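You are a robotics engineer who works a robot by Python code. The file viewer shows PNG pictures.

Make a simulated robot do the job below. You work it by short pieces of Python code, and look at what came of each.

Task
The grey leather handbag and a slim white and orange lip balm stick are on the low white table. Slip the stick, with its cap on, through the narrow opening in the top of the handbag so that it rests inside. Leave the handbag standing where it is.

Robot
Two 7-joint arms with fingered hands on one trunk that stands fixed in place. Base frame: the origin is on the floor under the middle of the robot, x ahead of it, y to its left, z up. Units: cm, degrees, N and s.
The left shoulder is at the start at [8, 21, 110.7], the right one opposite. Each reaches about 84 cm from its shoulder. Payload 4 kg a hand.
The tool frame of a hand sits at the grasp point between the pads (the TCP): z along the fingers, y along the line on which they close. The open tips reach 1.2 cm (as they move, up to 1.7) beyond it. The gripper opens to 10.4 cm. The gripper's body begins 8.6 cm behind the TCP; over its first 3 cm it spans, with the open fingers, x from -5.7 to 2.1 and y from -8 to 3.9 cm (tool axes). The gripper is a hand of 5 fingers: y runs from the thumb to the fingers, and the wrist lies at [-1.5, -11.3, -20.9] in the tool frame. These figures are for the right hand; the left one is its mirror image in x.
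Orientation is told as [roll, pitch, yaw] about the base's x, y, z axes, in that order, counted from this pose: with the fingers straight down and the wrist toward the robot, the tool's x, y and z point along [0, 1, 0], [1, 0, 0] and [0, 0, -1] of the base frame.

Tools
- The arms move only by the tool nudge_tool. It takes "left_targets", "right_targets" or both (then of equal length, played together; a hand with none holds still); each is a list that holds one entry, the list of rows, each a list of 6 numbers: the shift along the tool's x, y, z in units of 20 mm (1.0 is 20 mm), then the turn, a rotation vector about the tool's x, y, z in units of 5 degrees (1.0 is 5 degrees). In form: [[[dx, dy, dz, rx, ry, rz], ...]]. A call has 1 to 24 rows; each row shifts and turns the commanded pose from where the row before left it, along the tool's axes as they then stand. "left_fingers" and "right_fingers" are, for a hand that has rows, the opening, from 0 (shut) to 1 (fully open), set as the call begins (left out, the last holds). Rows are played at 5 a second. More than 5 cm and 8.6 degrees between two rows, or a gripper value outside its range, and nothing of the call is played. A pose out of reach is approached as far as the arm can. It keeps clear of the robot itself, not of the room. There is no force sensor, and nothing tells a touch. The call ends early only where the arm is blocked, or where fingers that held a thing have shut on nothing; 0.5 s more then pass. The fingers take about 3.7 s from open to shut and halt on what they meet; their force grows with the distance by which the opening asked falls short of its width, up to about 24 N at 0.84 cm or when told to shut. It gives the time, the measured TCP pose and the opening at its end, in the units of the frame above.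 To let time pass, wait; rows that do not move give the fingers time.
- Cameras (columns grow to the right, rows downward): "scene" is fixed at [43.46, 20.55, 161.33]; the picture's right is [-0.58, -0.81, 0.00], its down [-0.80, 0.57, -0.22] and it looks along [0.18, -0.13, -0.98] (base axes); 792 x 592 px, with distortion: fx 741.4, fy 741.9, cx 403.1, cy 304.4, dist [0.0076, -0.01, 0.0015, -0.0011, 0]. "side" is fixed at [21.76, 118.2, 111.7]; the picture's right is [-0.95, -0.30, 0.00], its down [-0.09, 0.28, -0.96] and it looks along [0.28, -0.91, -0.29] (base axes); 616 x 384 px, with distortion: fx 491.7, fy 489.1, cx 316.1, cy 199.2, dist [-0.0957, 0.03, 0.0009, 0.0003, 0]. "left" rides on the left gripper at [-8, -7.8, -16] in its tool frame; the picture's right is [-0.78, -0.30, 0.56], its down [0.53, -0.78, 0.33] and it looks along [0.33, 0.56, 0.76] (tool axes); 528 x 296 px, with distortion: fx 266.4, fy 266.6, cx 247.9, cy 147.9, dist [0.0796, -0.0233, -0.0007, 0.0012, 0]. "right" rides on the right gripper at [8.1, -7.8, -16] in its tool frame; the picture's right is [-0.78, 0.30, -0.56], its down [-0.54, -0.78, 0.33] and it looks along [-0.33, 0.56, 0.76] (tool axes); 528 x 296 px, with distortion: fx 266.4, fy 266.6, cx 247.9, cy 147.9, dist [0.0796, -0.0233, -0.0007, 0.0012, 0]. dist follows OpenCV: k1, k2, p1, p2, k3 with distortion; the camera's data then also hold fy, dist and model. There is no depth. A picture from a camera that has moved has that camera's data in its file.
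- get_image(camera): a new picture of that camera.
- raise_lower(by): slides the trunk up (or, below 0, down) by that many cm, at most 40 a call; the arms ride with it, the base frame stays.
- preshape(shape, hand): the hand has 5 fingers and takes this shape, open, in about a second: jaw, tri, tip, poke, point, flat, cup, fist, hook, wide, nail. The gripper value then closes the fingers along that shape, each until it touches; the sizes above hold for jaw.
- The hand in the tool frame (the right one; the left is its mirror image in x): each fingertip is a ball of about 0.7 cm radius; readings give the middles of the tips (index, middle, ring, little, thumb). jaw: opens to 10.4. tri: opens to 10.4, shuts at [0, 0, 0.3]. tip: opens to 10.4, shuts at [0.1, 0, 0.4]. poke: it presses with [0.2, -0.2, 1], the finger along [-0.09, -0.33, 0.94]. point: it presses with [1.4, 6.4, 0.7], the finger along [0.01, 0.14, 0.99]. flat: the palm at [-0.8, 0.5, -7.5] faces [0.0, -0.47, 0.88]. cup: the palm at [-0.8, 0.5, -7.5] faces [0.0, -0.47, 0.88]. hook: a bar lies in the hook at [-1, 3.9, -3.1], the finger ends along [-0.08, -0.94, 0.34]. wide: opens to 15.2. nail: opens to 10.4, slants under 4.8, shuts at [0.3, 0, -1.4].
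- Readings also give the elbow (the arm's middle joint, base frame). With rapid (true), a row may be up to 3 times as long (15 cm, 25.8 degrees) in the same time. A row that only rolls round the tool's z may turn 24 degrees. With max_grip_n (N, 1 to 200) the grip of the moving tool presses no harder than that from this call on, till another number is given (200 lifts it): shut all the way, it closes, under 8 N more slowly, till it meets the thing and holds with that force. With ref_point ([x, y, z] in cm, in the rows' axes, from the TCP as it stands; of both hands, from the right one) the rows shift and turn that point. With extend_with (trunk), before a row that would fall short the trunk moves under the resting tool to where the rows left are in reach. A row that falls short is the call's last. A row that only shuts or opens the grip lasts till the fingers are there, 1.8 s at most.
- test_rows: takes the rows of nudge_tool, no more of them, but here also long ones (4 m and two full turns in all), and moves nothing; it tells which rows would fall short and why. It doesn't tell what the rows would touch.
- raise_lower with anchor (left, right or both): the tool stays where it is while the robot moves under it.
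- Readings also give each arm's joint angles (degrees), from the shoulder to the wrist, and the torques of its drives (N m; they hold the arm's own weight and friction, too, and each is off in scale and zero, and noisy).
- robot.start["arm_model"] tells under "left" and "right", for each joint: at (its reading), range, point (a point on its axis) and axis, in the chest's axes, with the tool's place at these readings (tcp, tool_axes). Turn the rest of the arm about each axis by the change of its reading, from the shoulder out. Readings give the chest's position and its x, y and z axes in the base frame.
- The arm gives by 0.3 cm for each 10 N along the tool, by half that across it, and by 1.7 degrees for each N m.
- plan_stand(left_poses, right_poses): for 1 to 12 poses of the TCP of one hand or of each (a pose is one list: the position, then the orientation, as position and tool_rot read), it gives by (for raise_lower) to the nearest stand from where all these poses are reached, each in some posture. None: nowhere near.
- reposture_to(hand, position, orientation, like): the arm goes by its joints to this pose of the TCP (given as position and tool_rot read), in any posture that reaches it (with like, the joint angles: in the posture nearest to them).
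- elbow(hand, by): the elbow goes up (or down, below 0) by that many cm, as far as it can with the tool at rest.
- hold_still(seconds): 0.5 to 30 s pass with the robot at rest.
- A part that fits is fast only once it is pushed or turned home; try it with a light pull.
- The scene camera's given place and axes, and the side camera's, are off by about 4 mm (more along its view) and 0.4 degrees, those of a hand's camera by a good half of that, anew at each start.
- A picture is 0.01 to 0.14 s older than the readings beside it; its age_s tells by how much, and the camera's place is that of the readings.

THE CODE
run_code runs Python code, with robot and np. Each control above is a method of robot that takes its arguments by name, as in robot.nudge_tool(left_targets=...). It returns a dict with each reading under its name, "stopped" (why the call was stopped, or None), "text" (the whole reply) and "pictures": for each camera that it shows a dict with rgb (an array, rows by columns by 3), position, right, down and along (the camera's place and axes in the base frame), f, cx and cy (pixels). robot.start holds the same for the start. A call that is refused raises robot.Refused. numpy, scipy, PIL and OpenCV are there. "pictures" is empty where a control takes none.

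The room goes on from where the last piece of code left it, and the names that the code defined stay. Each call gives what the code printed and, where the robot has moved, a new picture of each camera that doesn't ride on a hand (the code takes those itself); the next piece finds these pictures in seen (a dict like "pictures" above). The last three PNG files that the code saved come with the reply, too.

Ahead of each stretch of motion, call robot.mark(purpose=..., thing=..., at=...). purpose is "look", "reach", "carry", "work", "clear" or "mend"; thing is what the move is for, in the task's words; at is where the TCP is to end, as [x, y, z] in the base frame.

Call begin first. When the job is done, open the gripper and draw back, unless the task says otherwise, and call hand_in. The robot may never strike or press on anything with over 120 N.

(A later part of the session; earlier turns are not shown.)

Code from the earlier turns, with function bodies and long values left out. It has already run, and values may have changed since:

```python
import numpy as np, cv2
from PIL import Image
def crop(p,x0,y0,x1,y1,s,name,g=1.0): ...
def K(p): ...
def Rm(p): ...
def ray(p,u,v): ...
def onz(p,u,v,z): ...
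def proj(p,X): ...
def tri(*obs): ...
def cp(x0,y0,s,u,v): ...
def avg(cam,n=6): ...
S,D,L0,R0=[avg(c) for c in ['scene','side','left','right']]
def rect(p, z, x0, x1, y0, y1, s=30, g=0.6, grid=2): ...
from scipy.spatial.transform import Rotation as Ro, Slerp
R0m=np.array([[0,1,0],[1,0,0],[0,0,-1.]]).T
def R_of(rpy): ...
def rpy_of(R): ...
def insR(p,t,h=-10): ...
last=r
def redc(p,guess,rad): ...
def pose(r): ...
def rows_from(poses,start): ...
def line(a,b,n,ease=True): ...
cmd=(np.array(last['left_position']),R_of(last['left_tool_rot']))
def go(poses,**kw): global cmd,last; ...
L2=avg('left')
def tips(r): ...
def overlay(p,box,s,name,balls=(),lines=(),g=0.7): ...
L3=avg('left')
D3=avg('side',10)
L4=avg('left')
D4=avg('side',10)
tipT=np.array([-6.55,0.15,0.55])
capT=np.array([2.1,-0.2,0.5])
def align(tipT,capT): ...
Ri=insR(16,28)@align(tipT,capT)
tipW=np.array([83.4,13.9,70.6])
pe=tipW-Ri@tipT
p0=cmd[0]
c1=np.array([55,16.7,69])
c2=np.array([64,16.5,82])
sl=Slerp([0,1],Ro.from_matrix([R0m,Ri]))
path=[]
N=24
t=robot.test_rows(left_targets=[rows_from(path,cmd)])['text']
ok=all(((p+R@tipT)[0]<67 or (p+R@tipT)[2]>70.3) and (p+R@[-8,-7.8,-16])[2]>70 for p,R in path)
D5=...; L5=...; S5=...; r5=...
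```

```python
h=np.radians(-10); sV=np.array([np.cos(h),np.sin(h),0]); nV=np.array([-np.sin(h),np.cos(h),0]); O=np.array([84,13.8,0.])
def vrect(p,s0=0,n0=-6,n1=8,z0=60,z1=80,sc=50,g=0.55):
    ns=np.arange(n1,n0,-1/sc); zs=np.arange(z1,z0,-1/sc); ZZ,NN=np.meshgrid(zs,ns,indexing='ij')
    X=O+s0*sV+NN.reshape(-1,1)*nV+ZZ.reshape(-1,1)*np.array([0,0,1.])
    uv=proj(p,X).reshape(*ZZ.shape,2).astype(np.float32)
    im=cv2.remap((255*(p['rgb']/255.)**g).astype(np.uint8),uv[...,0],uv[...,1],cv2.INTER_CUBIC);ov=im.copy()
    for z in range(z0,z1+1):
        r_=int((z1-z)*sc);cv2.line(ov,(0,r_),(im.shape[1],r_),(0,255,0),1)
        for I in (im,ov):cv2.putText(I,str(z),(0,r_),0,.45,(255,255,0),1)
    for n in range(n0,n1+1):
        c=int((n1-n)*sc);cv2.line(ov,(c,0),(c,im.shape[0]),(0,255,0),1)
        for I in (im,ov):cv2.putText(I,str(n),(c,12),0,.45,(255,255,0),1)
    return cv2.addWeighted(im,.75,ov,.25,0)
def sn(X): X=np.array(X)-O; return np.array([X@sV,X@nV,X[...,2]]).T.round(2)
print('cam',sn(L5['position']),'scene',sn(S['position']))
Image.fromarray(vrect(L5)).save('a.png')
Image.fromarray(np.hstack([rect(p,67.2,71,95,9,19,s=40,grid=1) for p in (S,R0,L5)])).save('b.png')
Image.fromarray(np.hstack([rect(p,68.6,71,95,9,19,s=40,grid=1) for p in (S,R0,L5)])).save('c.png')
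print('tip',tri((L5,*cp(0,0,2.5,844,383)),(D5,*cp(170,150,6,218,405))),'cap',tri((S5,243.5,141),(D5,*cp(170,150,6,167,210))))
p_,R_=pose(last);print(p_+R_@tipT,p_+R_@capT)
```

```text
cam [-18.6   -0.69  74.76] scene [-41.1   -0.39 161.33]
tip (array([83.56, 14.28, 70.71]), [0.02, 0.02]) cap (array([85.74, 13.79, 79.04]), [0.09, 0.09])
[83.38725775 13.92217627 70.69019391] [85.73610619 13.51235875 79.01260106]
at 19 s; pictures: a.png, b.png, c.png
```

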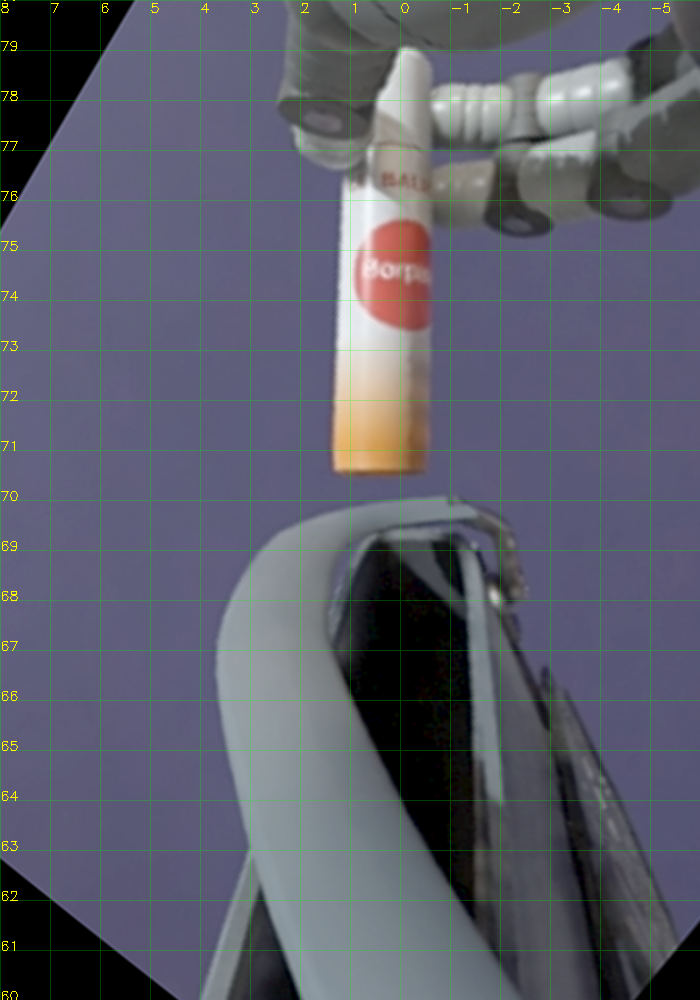

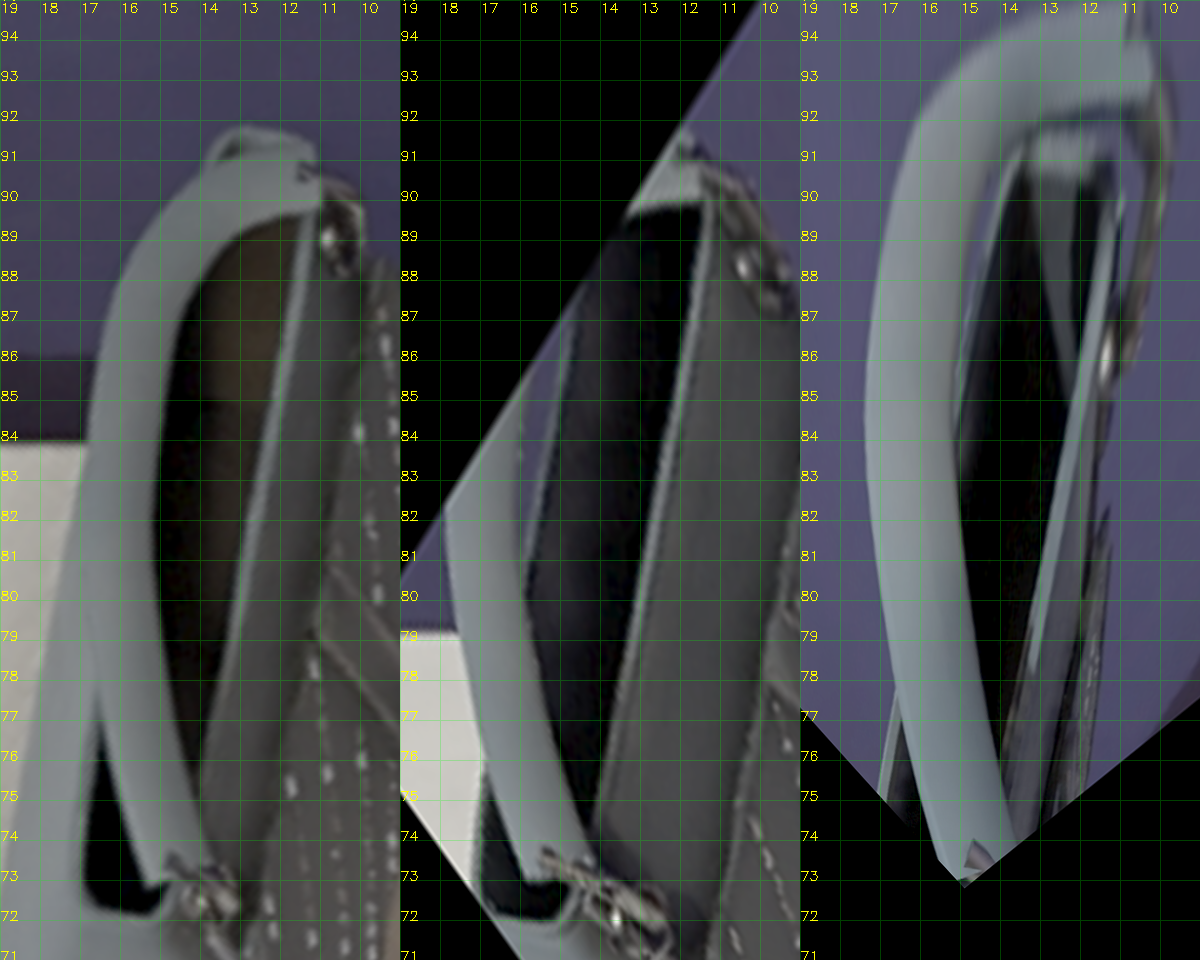

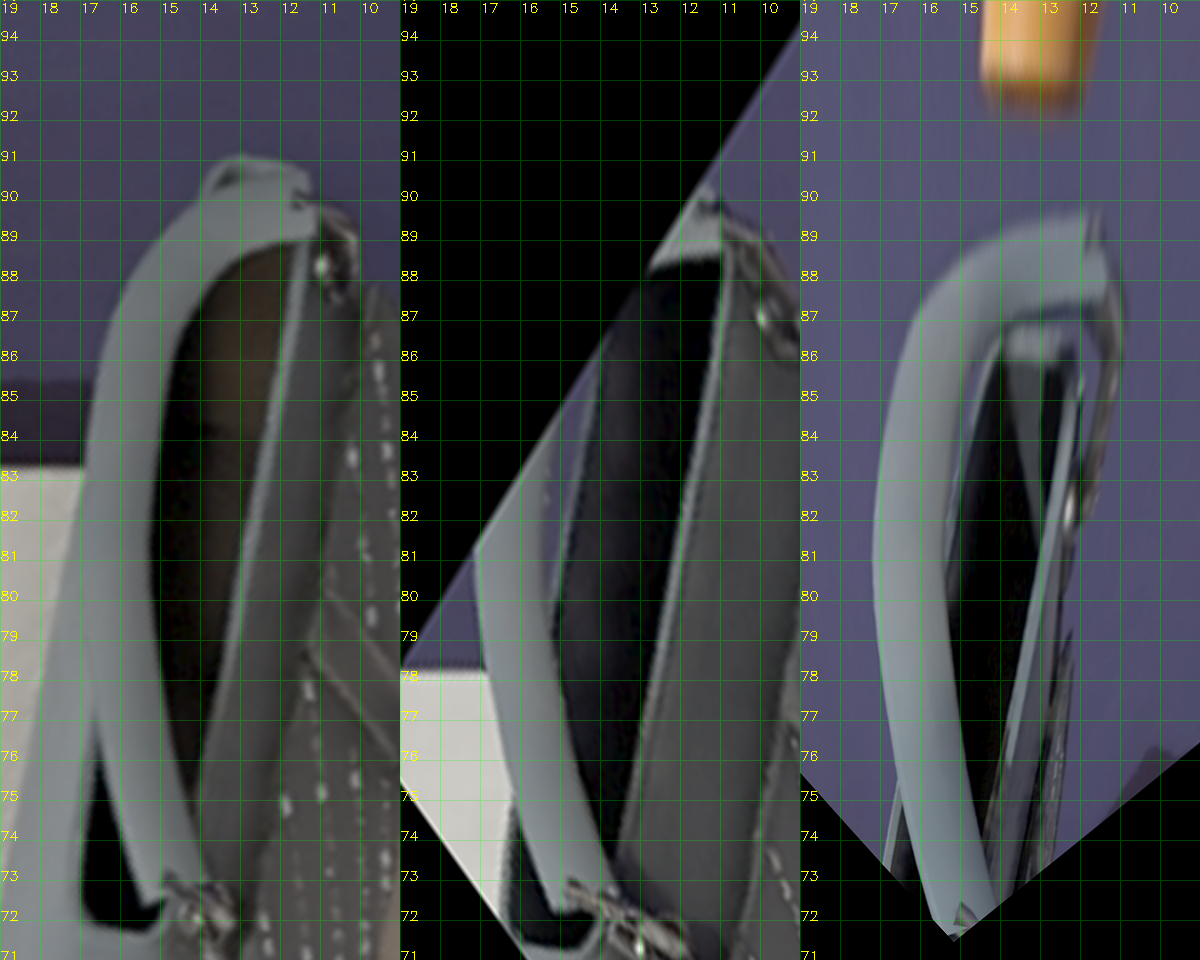

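```python
Z=np.array([0,0,1.])
robot.mark(purpose='carry',thing='lip balm stick',at=[84.4,12.9,70.0])
p0=cmd[0]
d=0.7*sV-0.46*nV
path=[(p0+d*a-Z*b,Ri) for a,b in ((.25,.2),(.6,.55),(.9,1.0),(1,1.6),(1,2.2),(1,2.6))]
go(path)
L6=avg('left');D6=avg('side',8)
Image.fromarray(vrect(L6,s0=0.2,z0=60,z1=78)).save('a.png')
crop(D6,170,160,300,290,7,'b.png',0.7)
print(sn(last['left_position']),sn(r5['left_position']))
```

```text
stopped None | aim [85.35 12.74 74.41] [ 75.4   9.7 -73.5]
clock 20.9
left_position [85.32, 12.66, 74.45]
left_tool_rot [75.4, 9.7, -73.3]
left_finger_gap 1.07
left_fingertips [[-0.92, 1.22, 0.42], [0.88, 1.1, 0.27], [2.48, -0.37, -6.53], [3.76, -0.53, -7.11], [0.01, -1.43, 0.33]]
left_joint angles [4.4, 75.9, -28.8, 38.0, 38.0, -37.0, -97.4]
left_joint torques [0.15, 12.79, 1.57, 5.9, 0.29, 1.28, 0.09]
left_elbow [36.5, 24.2, 71.47]
chest position [0.38, 0.09, 80.92]
[ 1.5  -0.89 74.45] [ 0.8  -0.33 77.1 ]
at 21 s; pictures: scene, side, a.png, b.png
```

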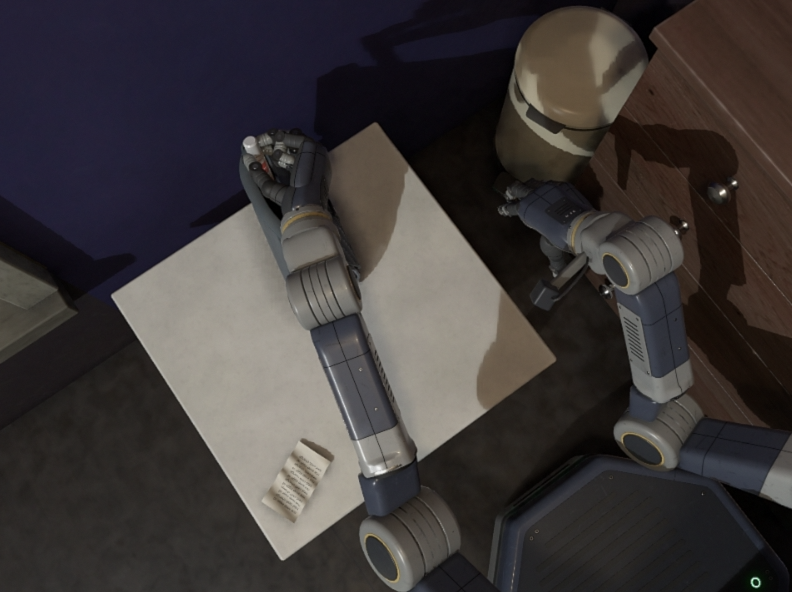

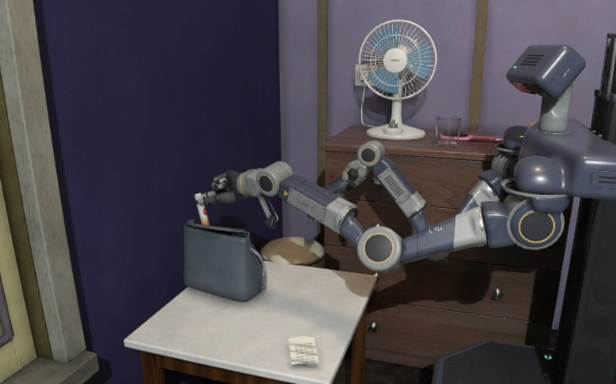

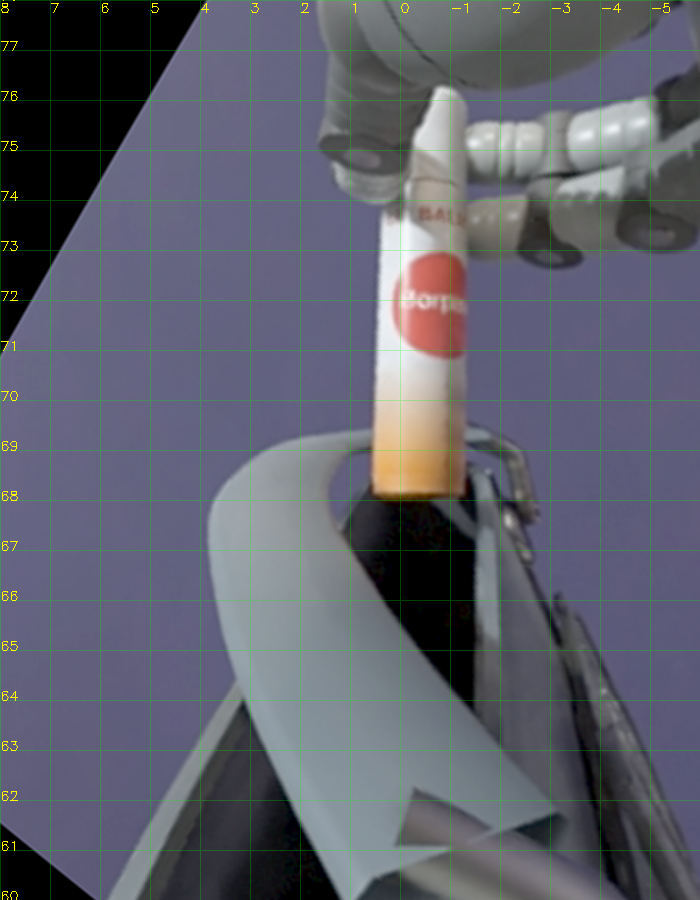

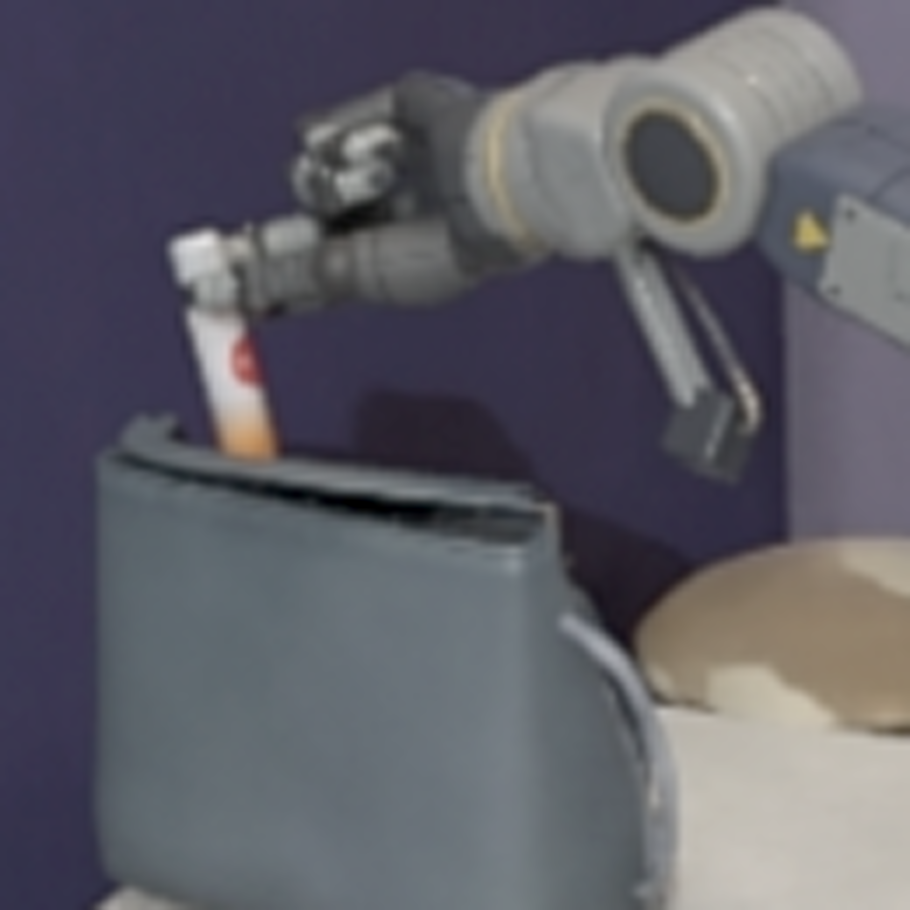

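```python
p0=cmd[0]
path=[(p0+nV*0.22*a-Z*b-sV*b*0.22,Ri) for a,b in ((.7,.15),(1,.45),(1,.9),(1,1.5),(1,2.1),(1,2.7),(1,3.3),(1,3.8),(1,4.15),(1,4.35))]
go(path)
L7=avg('left');D7=avg('side',8);S7=avg('scene')
Image.fromarray(vrect(L7,s0=0.2,z0=60,z1=76)).save('a.png')
crop(D7,170,180,300,310,7,'b.png',0.7)
crop(S7,220,120,340,240,7,'c.png',0.6)
print(sn(last['left_position']))
```

```text
stopped None | aim [84.45 13.12 70.06] [ 75.4   9.7 -73.5]
clock 23.4
left_position [84.33, 13.11, 70.24]
left_tool_rot [75.4, 9.7, -73.3]
left_finger_gap 1.15
left_fingertips [[-0.92, 1.22, 0.42], [0.82, 1.04, 0.28], [2.48, -0.37, -6.53], [3.76, -0.53, -7.11], [-0.11, -1.49, 0.23]]
left_joint angles [6.1, 69.3, -29.3, 42.8, 36.7, -34.8, -97.3]
left_joint torques [0.01, 12.77, 1.75, 5.96, 0.31, 1.34, 0.08]
left_elbow [35.38, 24.58, 68.66]
chest position [0.37, 0.09, 80.92]
[ 0.44 -0.62 70.24]
at 23 s; pictures: scene, side, a.png, b.png, c.png
```

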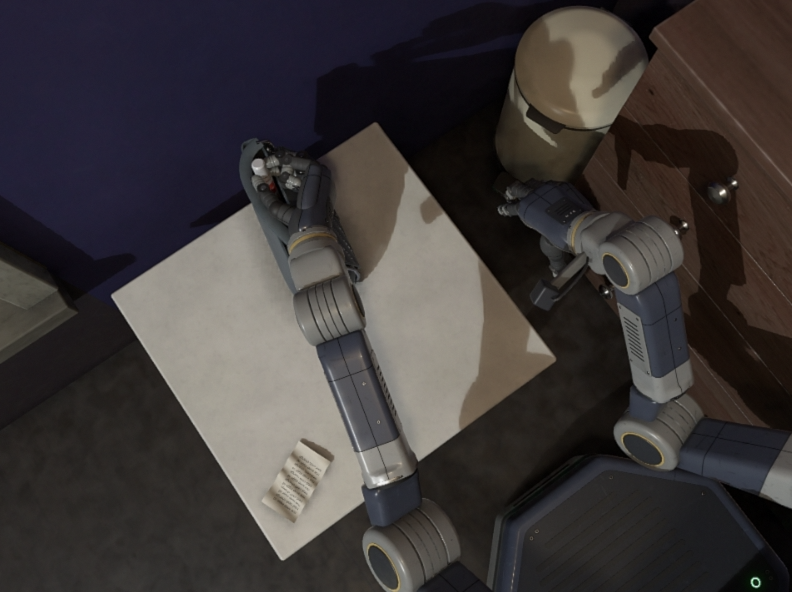

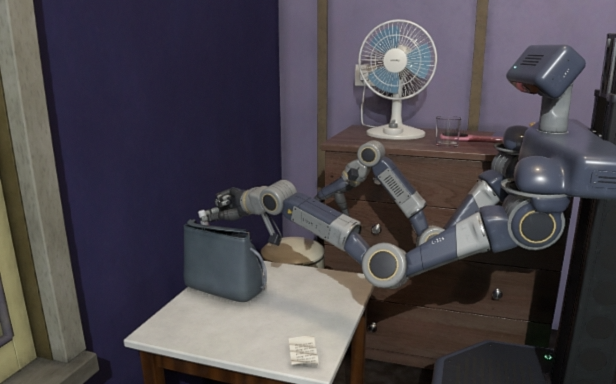

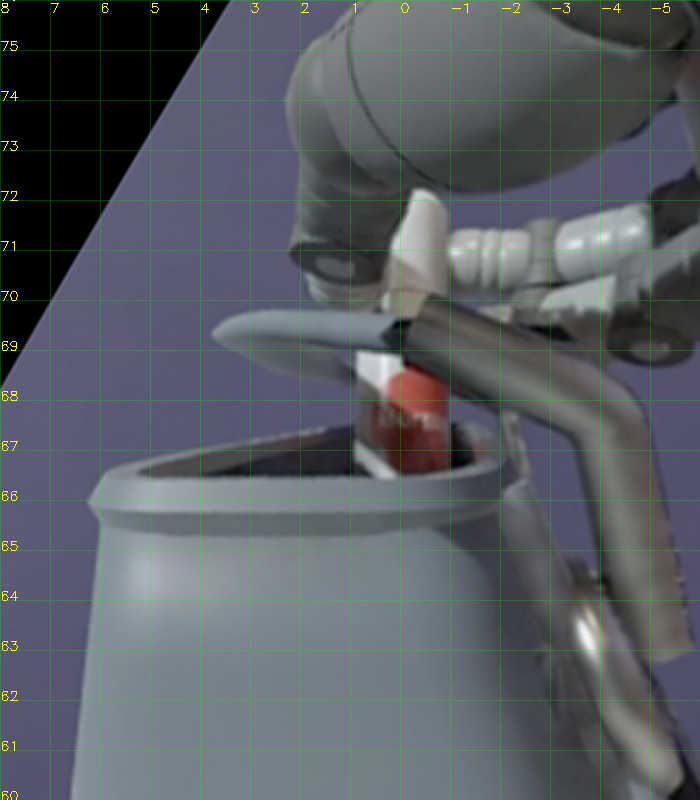

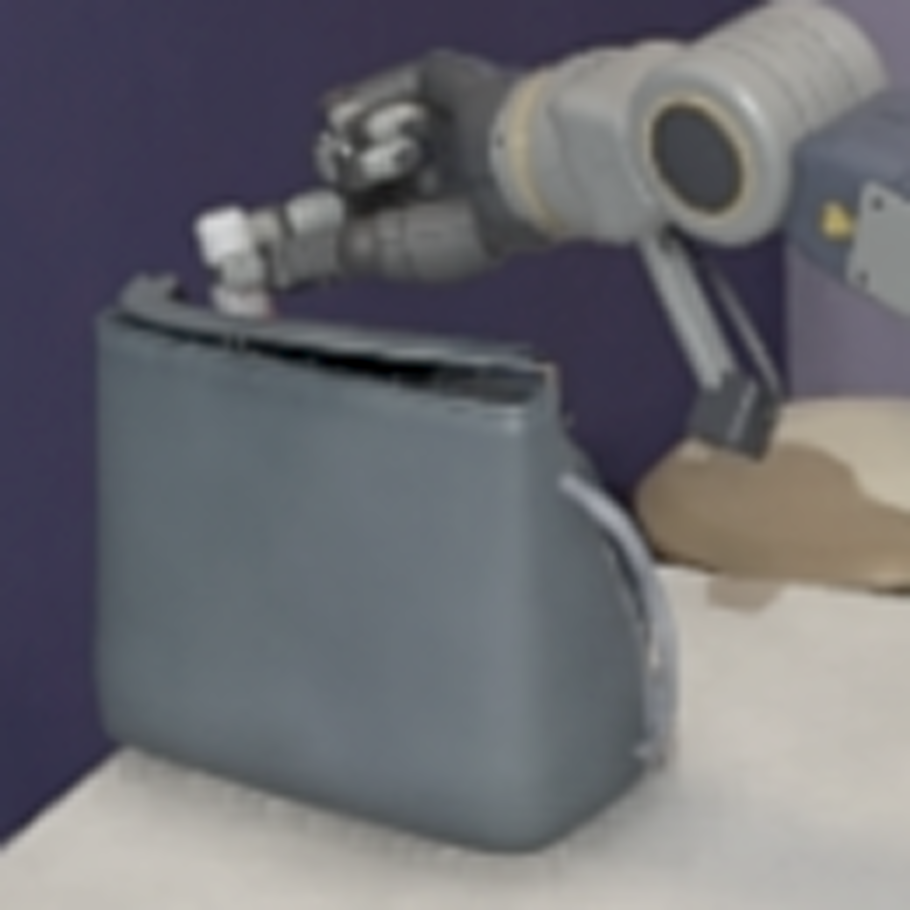

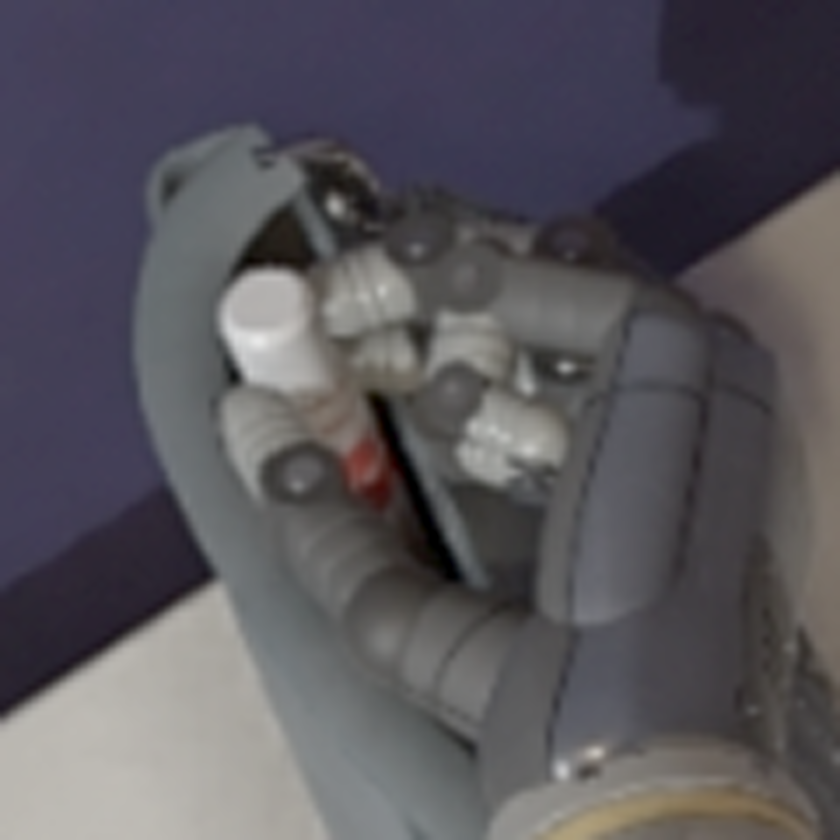

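```python
robot.mark(purpose='clear',thing='lip balm stick',at=[float(a) for a in cmd[0]])
go([cmd],left_fingers=0.36)
L8=avg('left');D8=avg('side',8);S8=avg('scene')
Image.fromarray(vrect(L8,s0=0.2,z0=60,z1=76)).save('a.png')
crop(S8,220,120,340,240,7,'c.png',0.5)
```

```text
stopped None | aim [84.45 13.12 70.06] [ 75.4   9.7 -73.5]
clock 24.8
left_position [84.34, 13.1, 70.25]
left_tool_rot [75.4, 9.7, -73.3]
left_finger_gap 3.63
left_fingertips [[-0.95, 2.59, 0.42], [0.81, 2.51, 0.39], [2.46, -0.72, -5.64], [3.56, -0.88, -6.27], [0.02, -2.66, 0.25]]
left_joint angles [6.1, 69.3, -29.3, 42.7, 36.7, -34.8, -97.3]
left_joint torques [0.11, 12.41, 1.51, 5.9, 0.3, 1.32, 0.05]
left_elbow [35.38, 24.58, 68.66]
chest position [0.37, 0.09, 80.92]
at 25 s; pictures: scene, side, a.png, c.png
```

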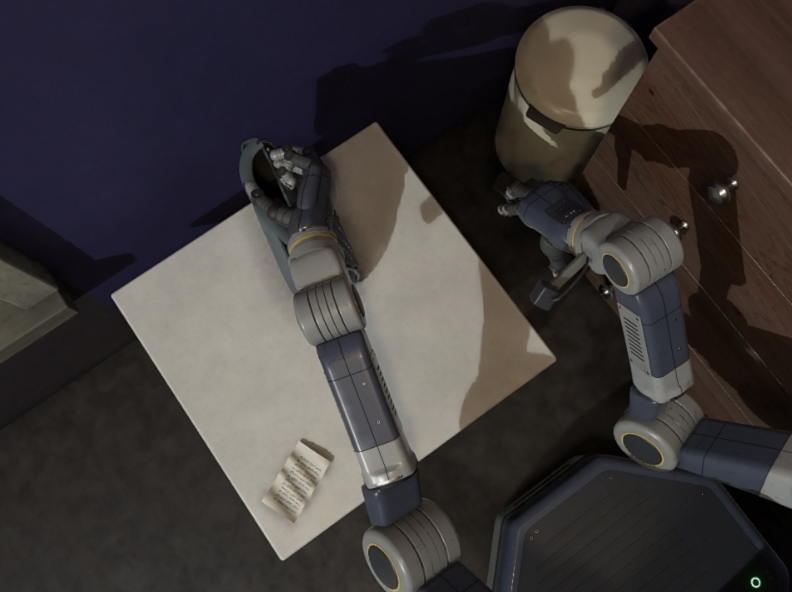

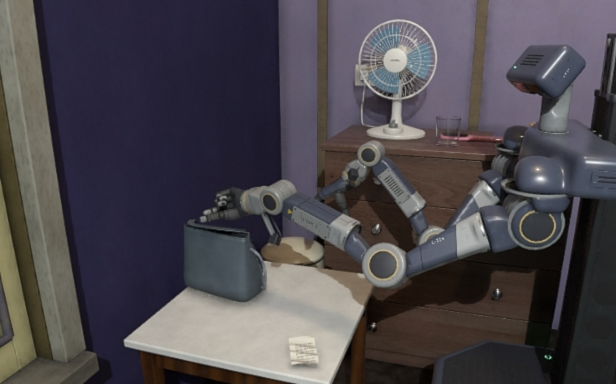

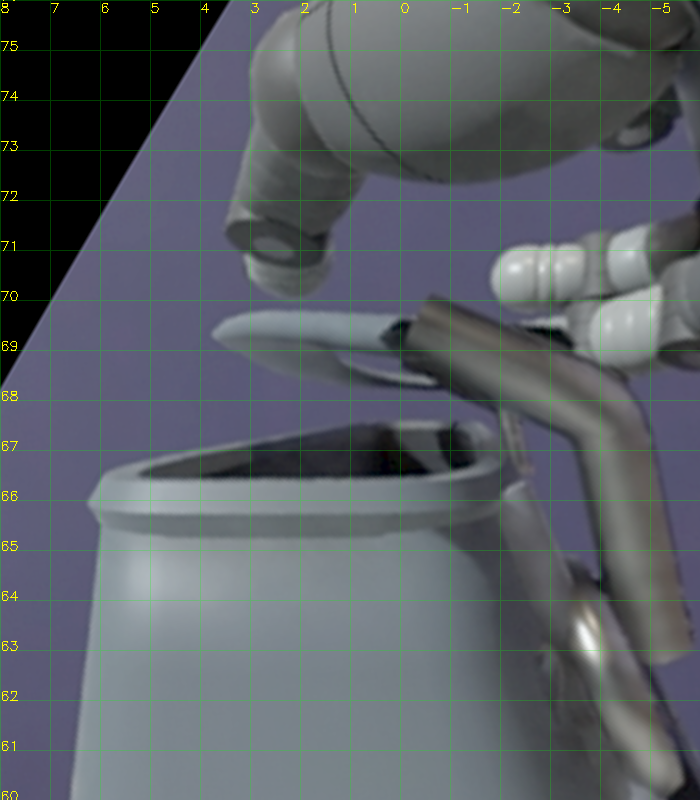

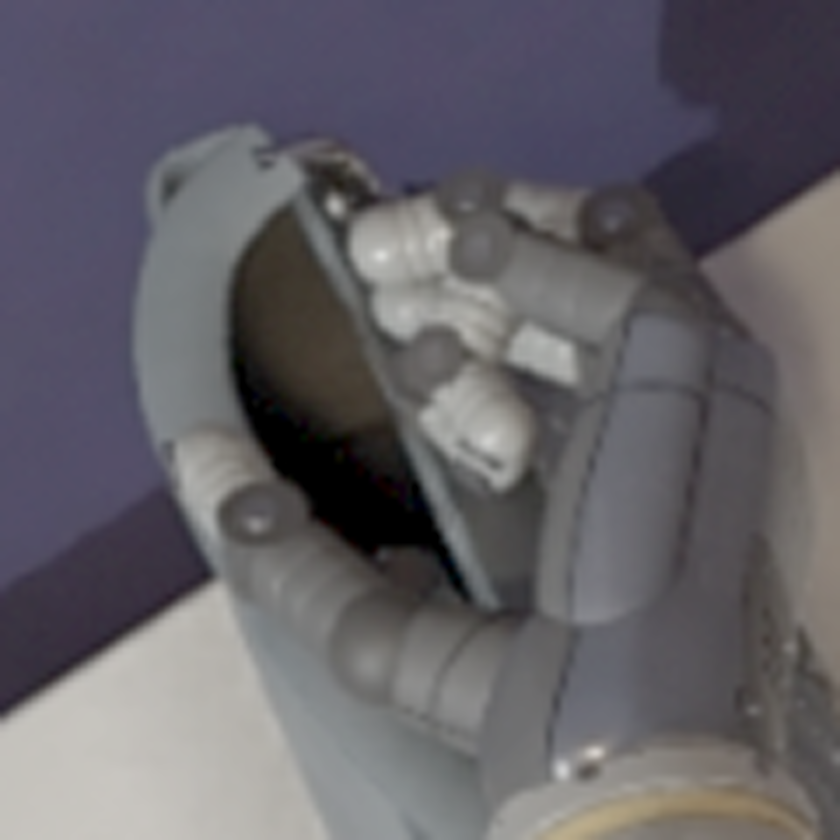

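```python
pe=np.array([63,20,81.]); p0=cmd[0]; c1=p0+[-0.5,0,8]; c2=np.array([76,16,81.])
path=[];N=16
for i in range(1,N+1):
    s=i/N; s=.4*s+.6*(3*s*s-2*s**3)
    path.append(((1-s)**3*p0+3*(1-s)**2*s*c1+3*(1-s)*s*s*c2+s**3*pe,Ri))
t=robot.test_rows(left_targets=[rows_from(path,cmd)])['text']; print(t)
if t.startswith('every'):
    robot.mark(purpose='clear',thing='handbag',at=[63,20,81])
    go(path,left_fingers=1.0)
S9=avg('scene',12);D9=avg('side')
f=lambda p:cv2.resize((255*(p['rgb'][125:315,225:375]/255.)**0.42).astype(np.uint8),None,fx=4.5,fy=4.5,interpolation=cv2.INTER_CUBIC)
Image.fromarray(np.hstack([f(S),f(S9)])).save('a.png')
```

```text
every row is in reach
left fingertips at the last pose, as now bent (base frame): [[63.8, 17.7, 79.8], [64.3, 17.7, 81.4], [58.3, 18.6, 85.0], [58.1, 18.5, 86.3], [62.5, 22.6, 81.5]]
stopped None | aim [63. 20. 81.] [ 75.4   9.7 -73.5]
clock 28.5
left_position [63.05, 19.99, 81.2]
left_tool_rot [75.4, 9.7, -73.3]
left_finger_gap 10.22
left_fingertips [[-0.92, 5.97, 0.33], [0.87, 5.89, 0.33], [2.46, -0.72, -5.64], [3.55, -0.81, -6.2], [0.08, -5.99, 0.23]]
left_joint angles [27.2, 58.8, -27.8, 102.9, 35.8, -76.8, -81.6]
left_joint torques [0.02, 8.59, 2.47, 3.05, -0.02, 1.31, 0.03]
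left_elbow [29.49, 33.04, 63.69]
chest position [0.33, 0.11, 80.87]
at 28 s; pictures: scene, side, a.png
```

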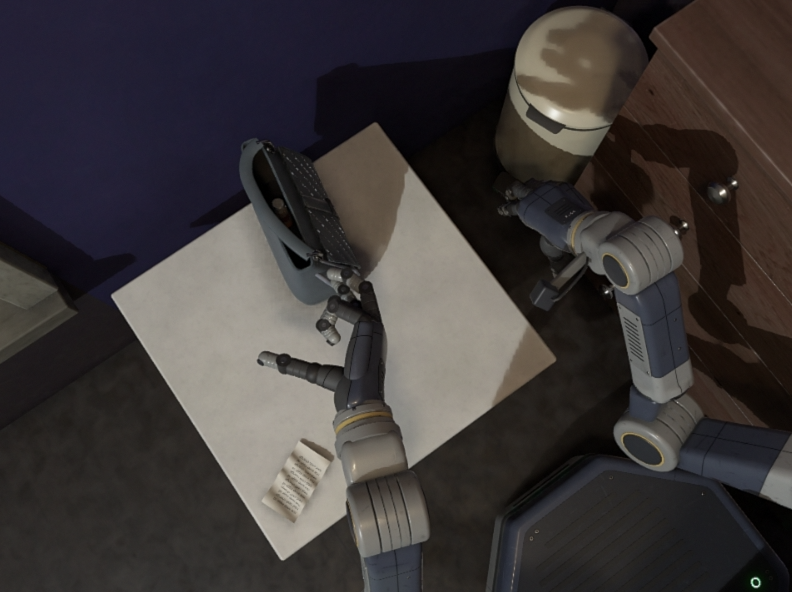

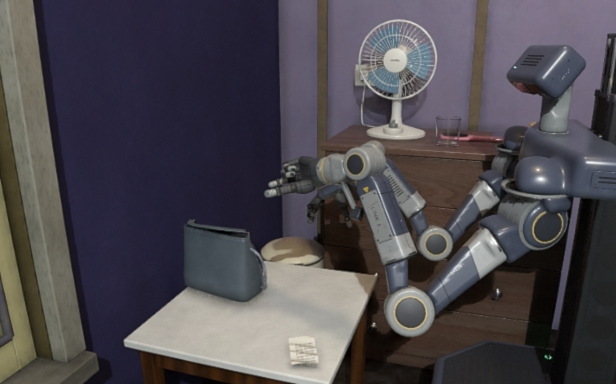

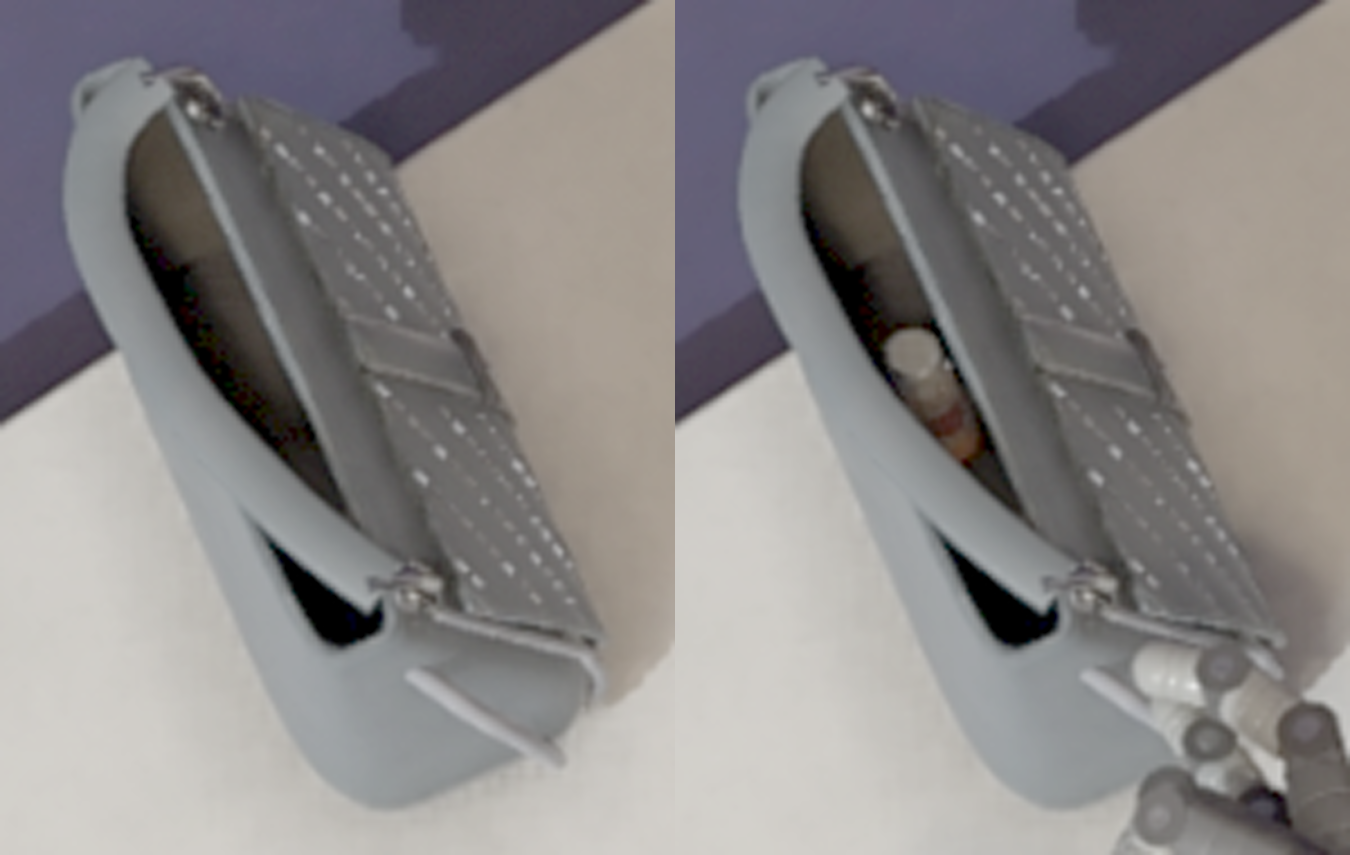

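```python
import time
print('orange end if on the bottom',onz(S9,*cp(225,125,4.5,962-675,440),50.8).round(1),'cap if 8.7 cm higher',onz(S9,*cp(225,125,4.5,914-675,352),59.5).round(1))
time.sleep(2)
S10=avg('scene',12)
Image.fromarray(np.hstack([f(S9),f(S10)])).save('a.png')
```

```text
orange end if on the bottom [84.7 13.2 50.8] cap if 8.7 cm higher [84.9 13.4 59.5]
at 28 s; pictures: a.png
```

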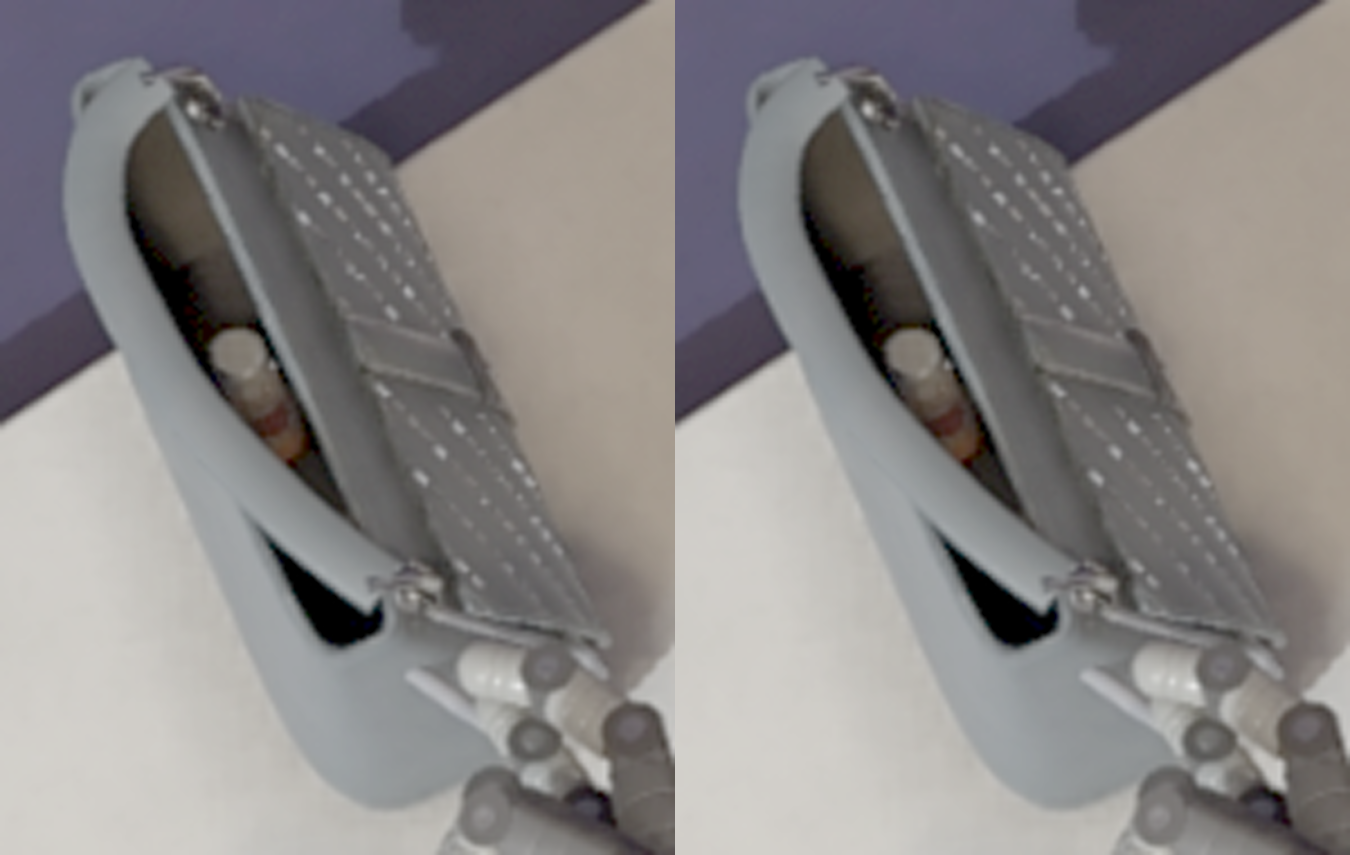

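Request:
hand_in()

```text
Handed in.
```

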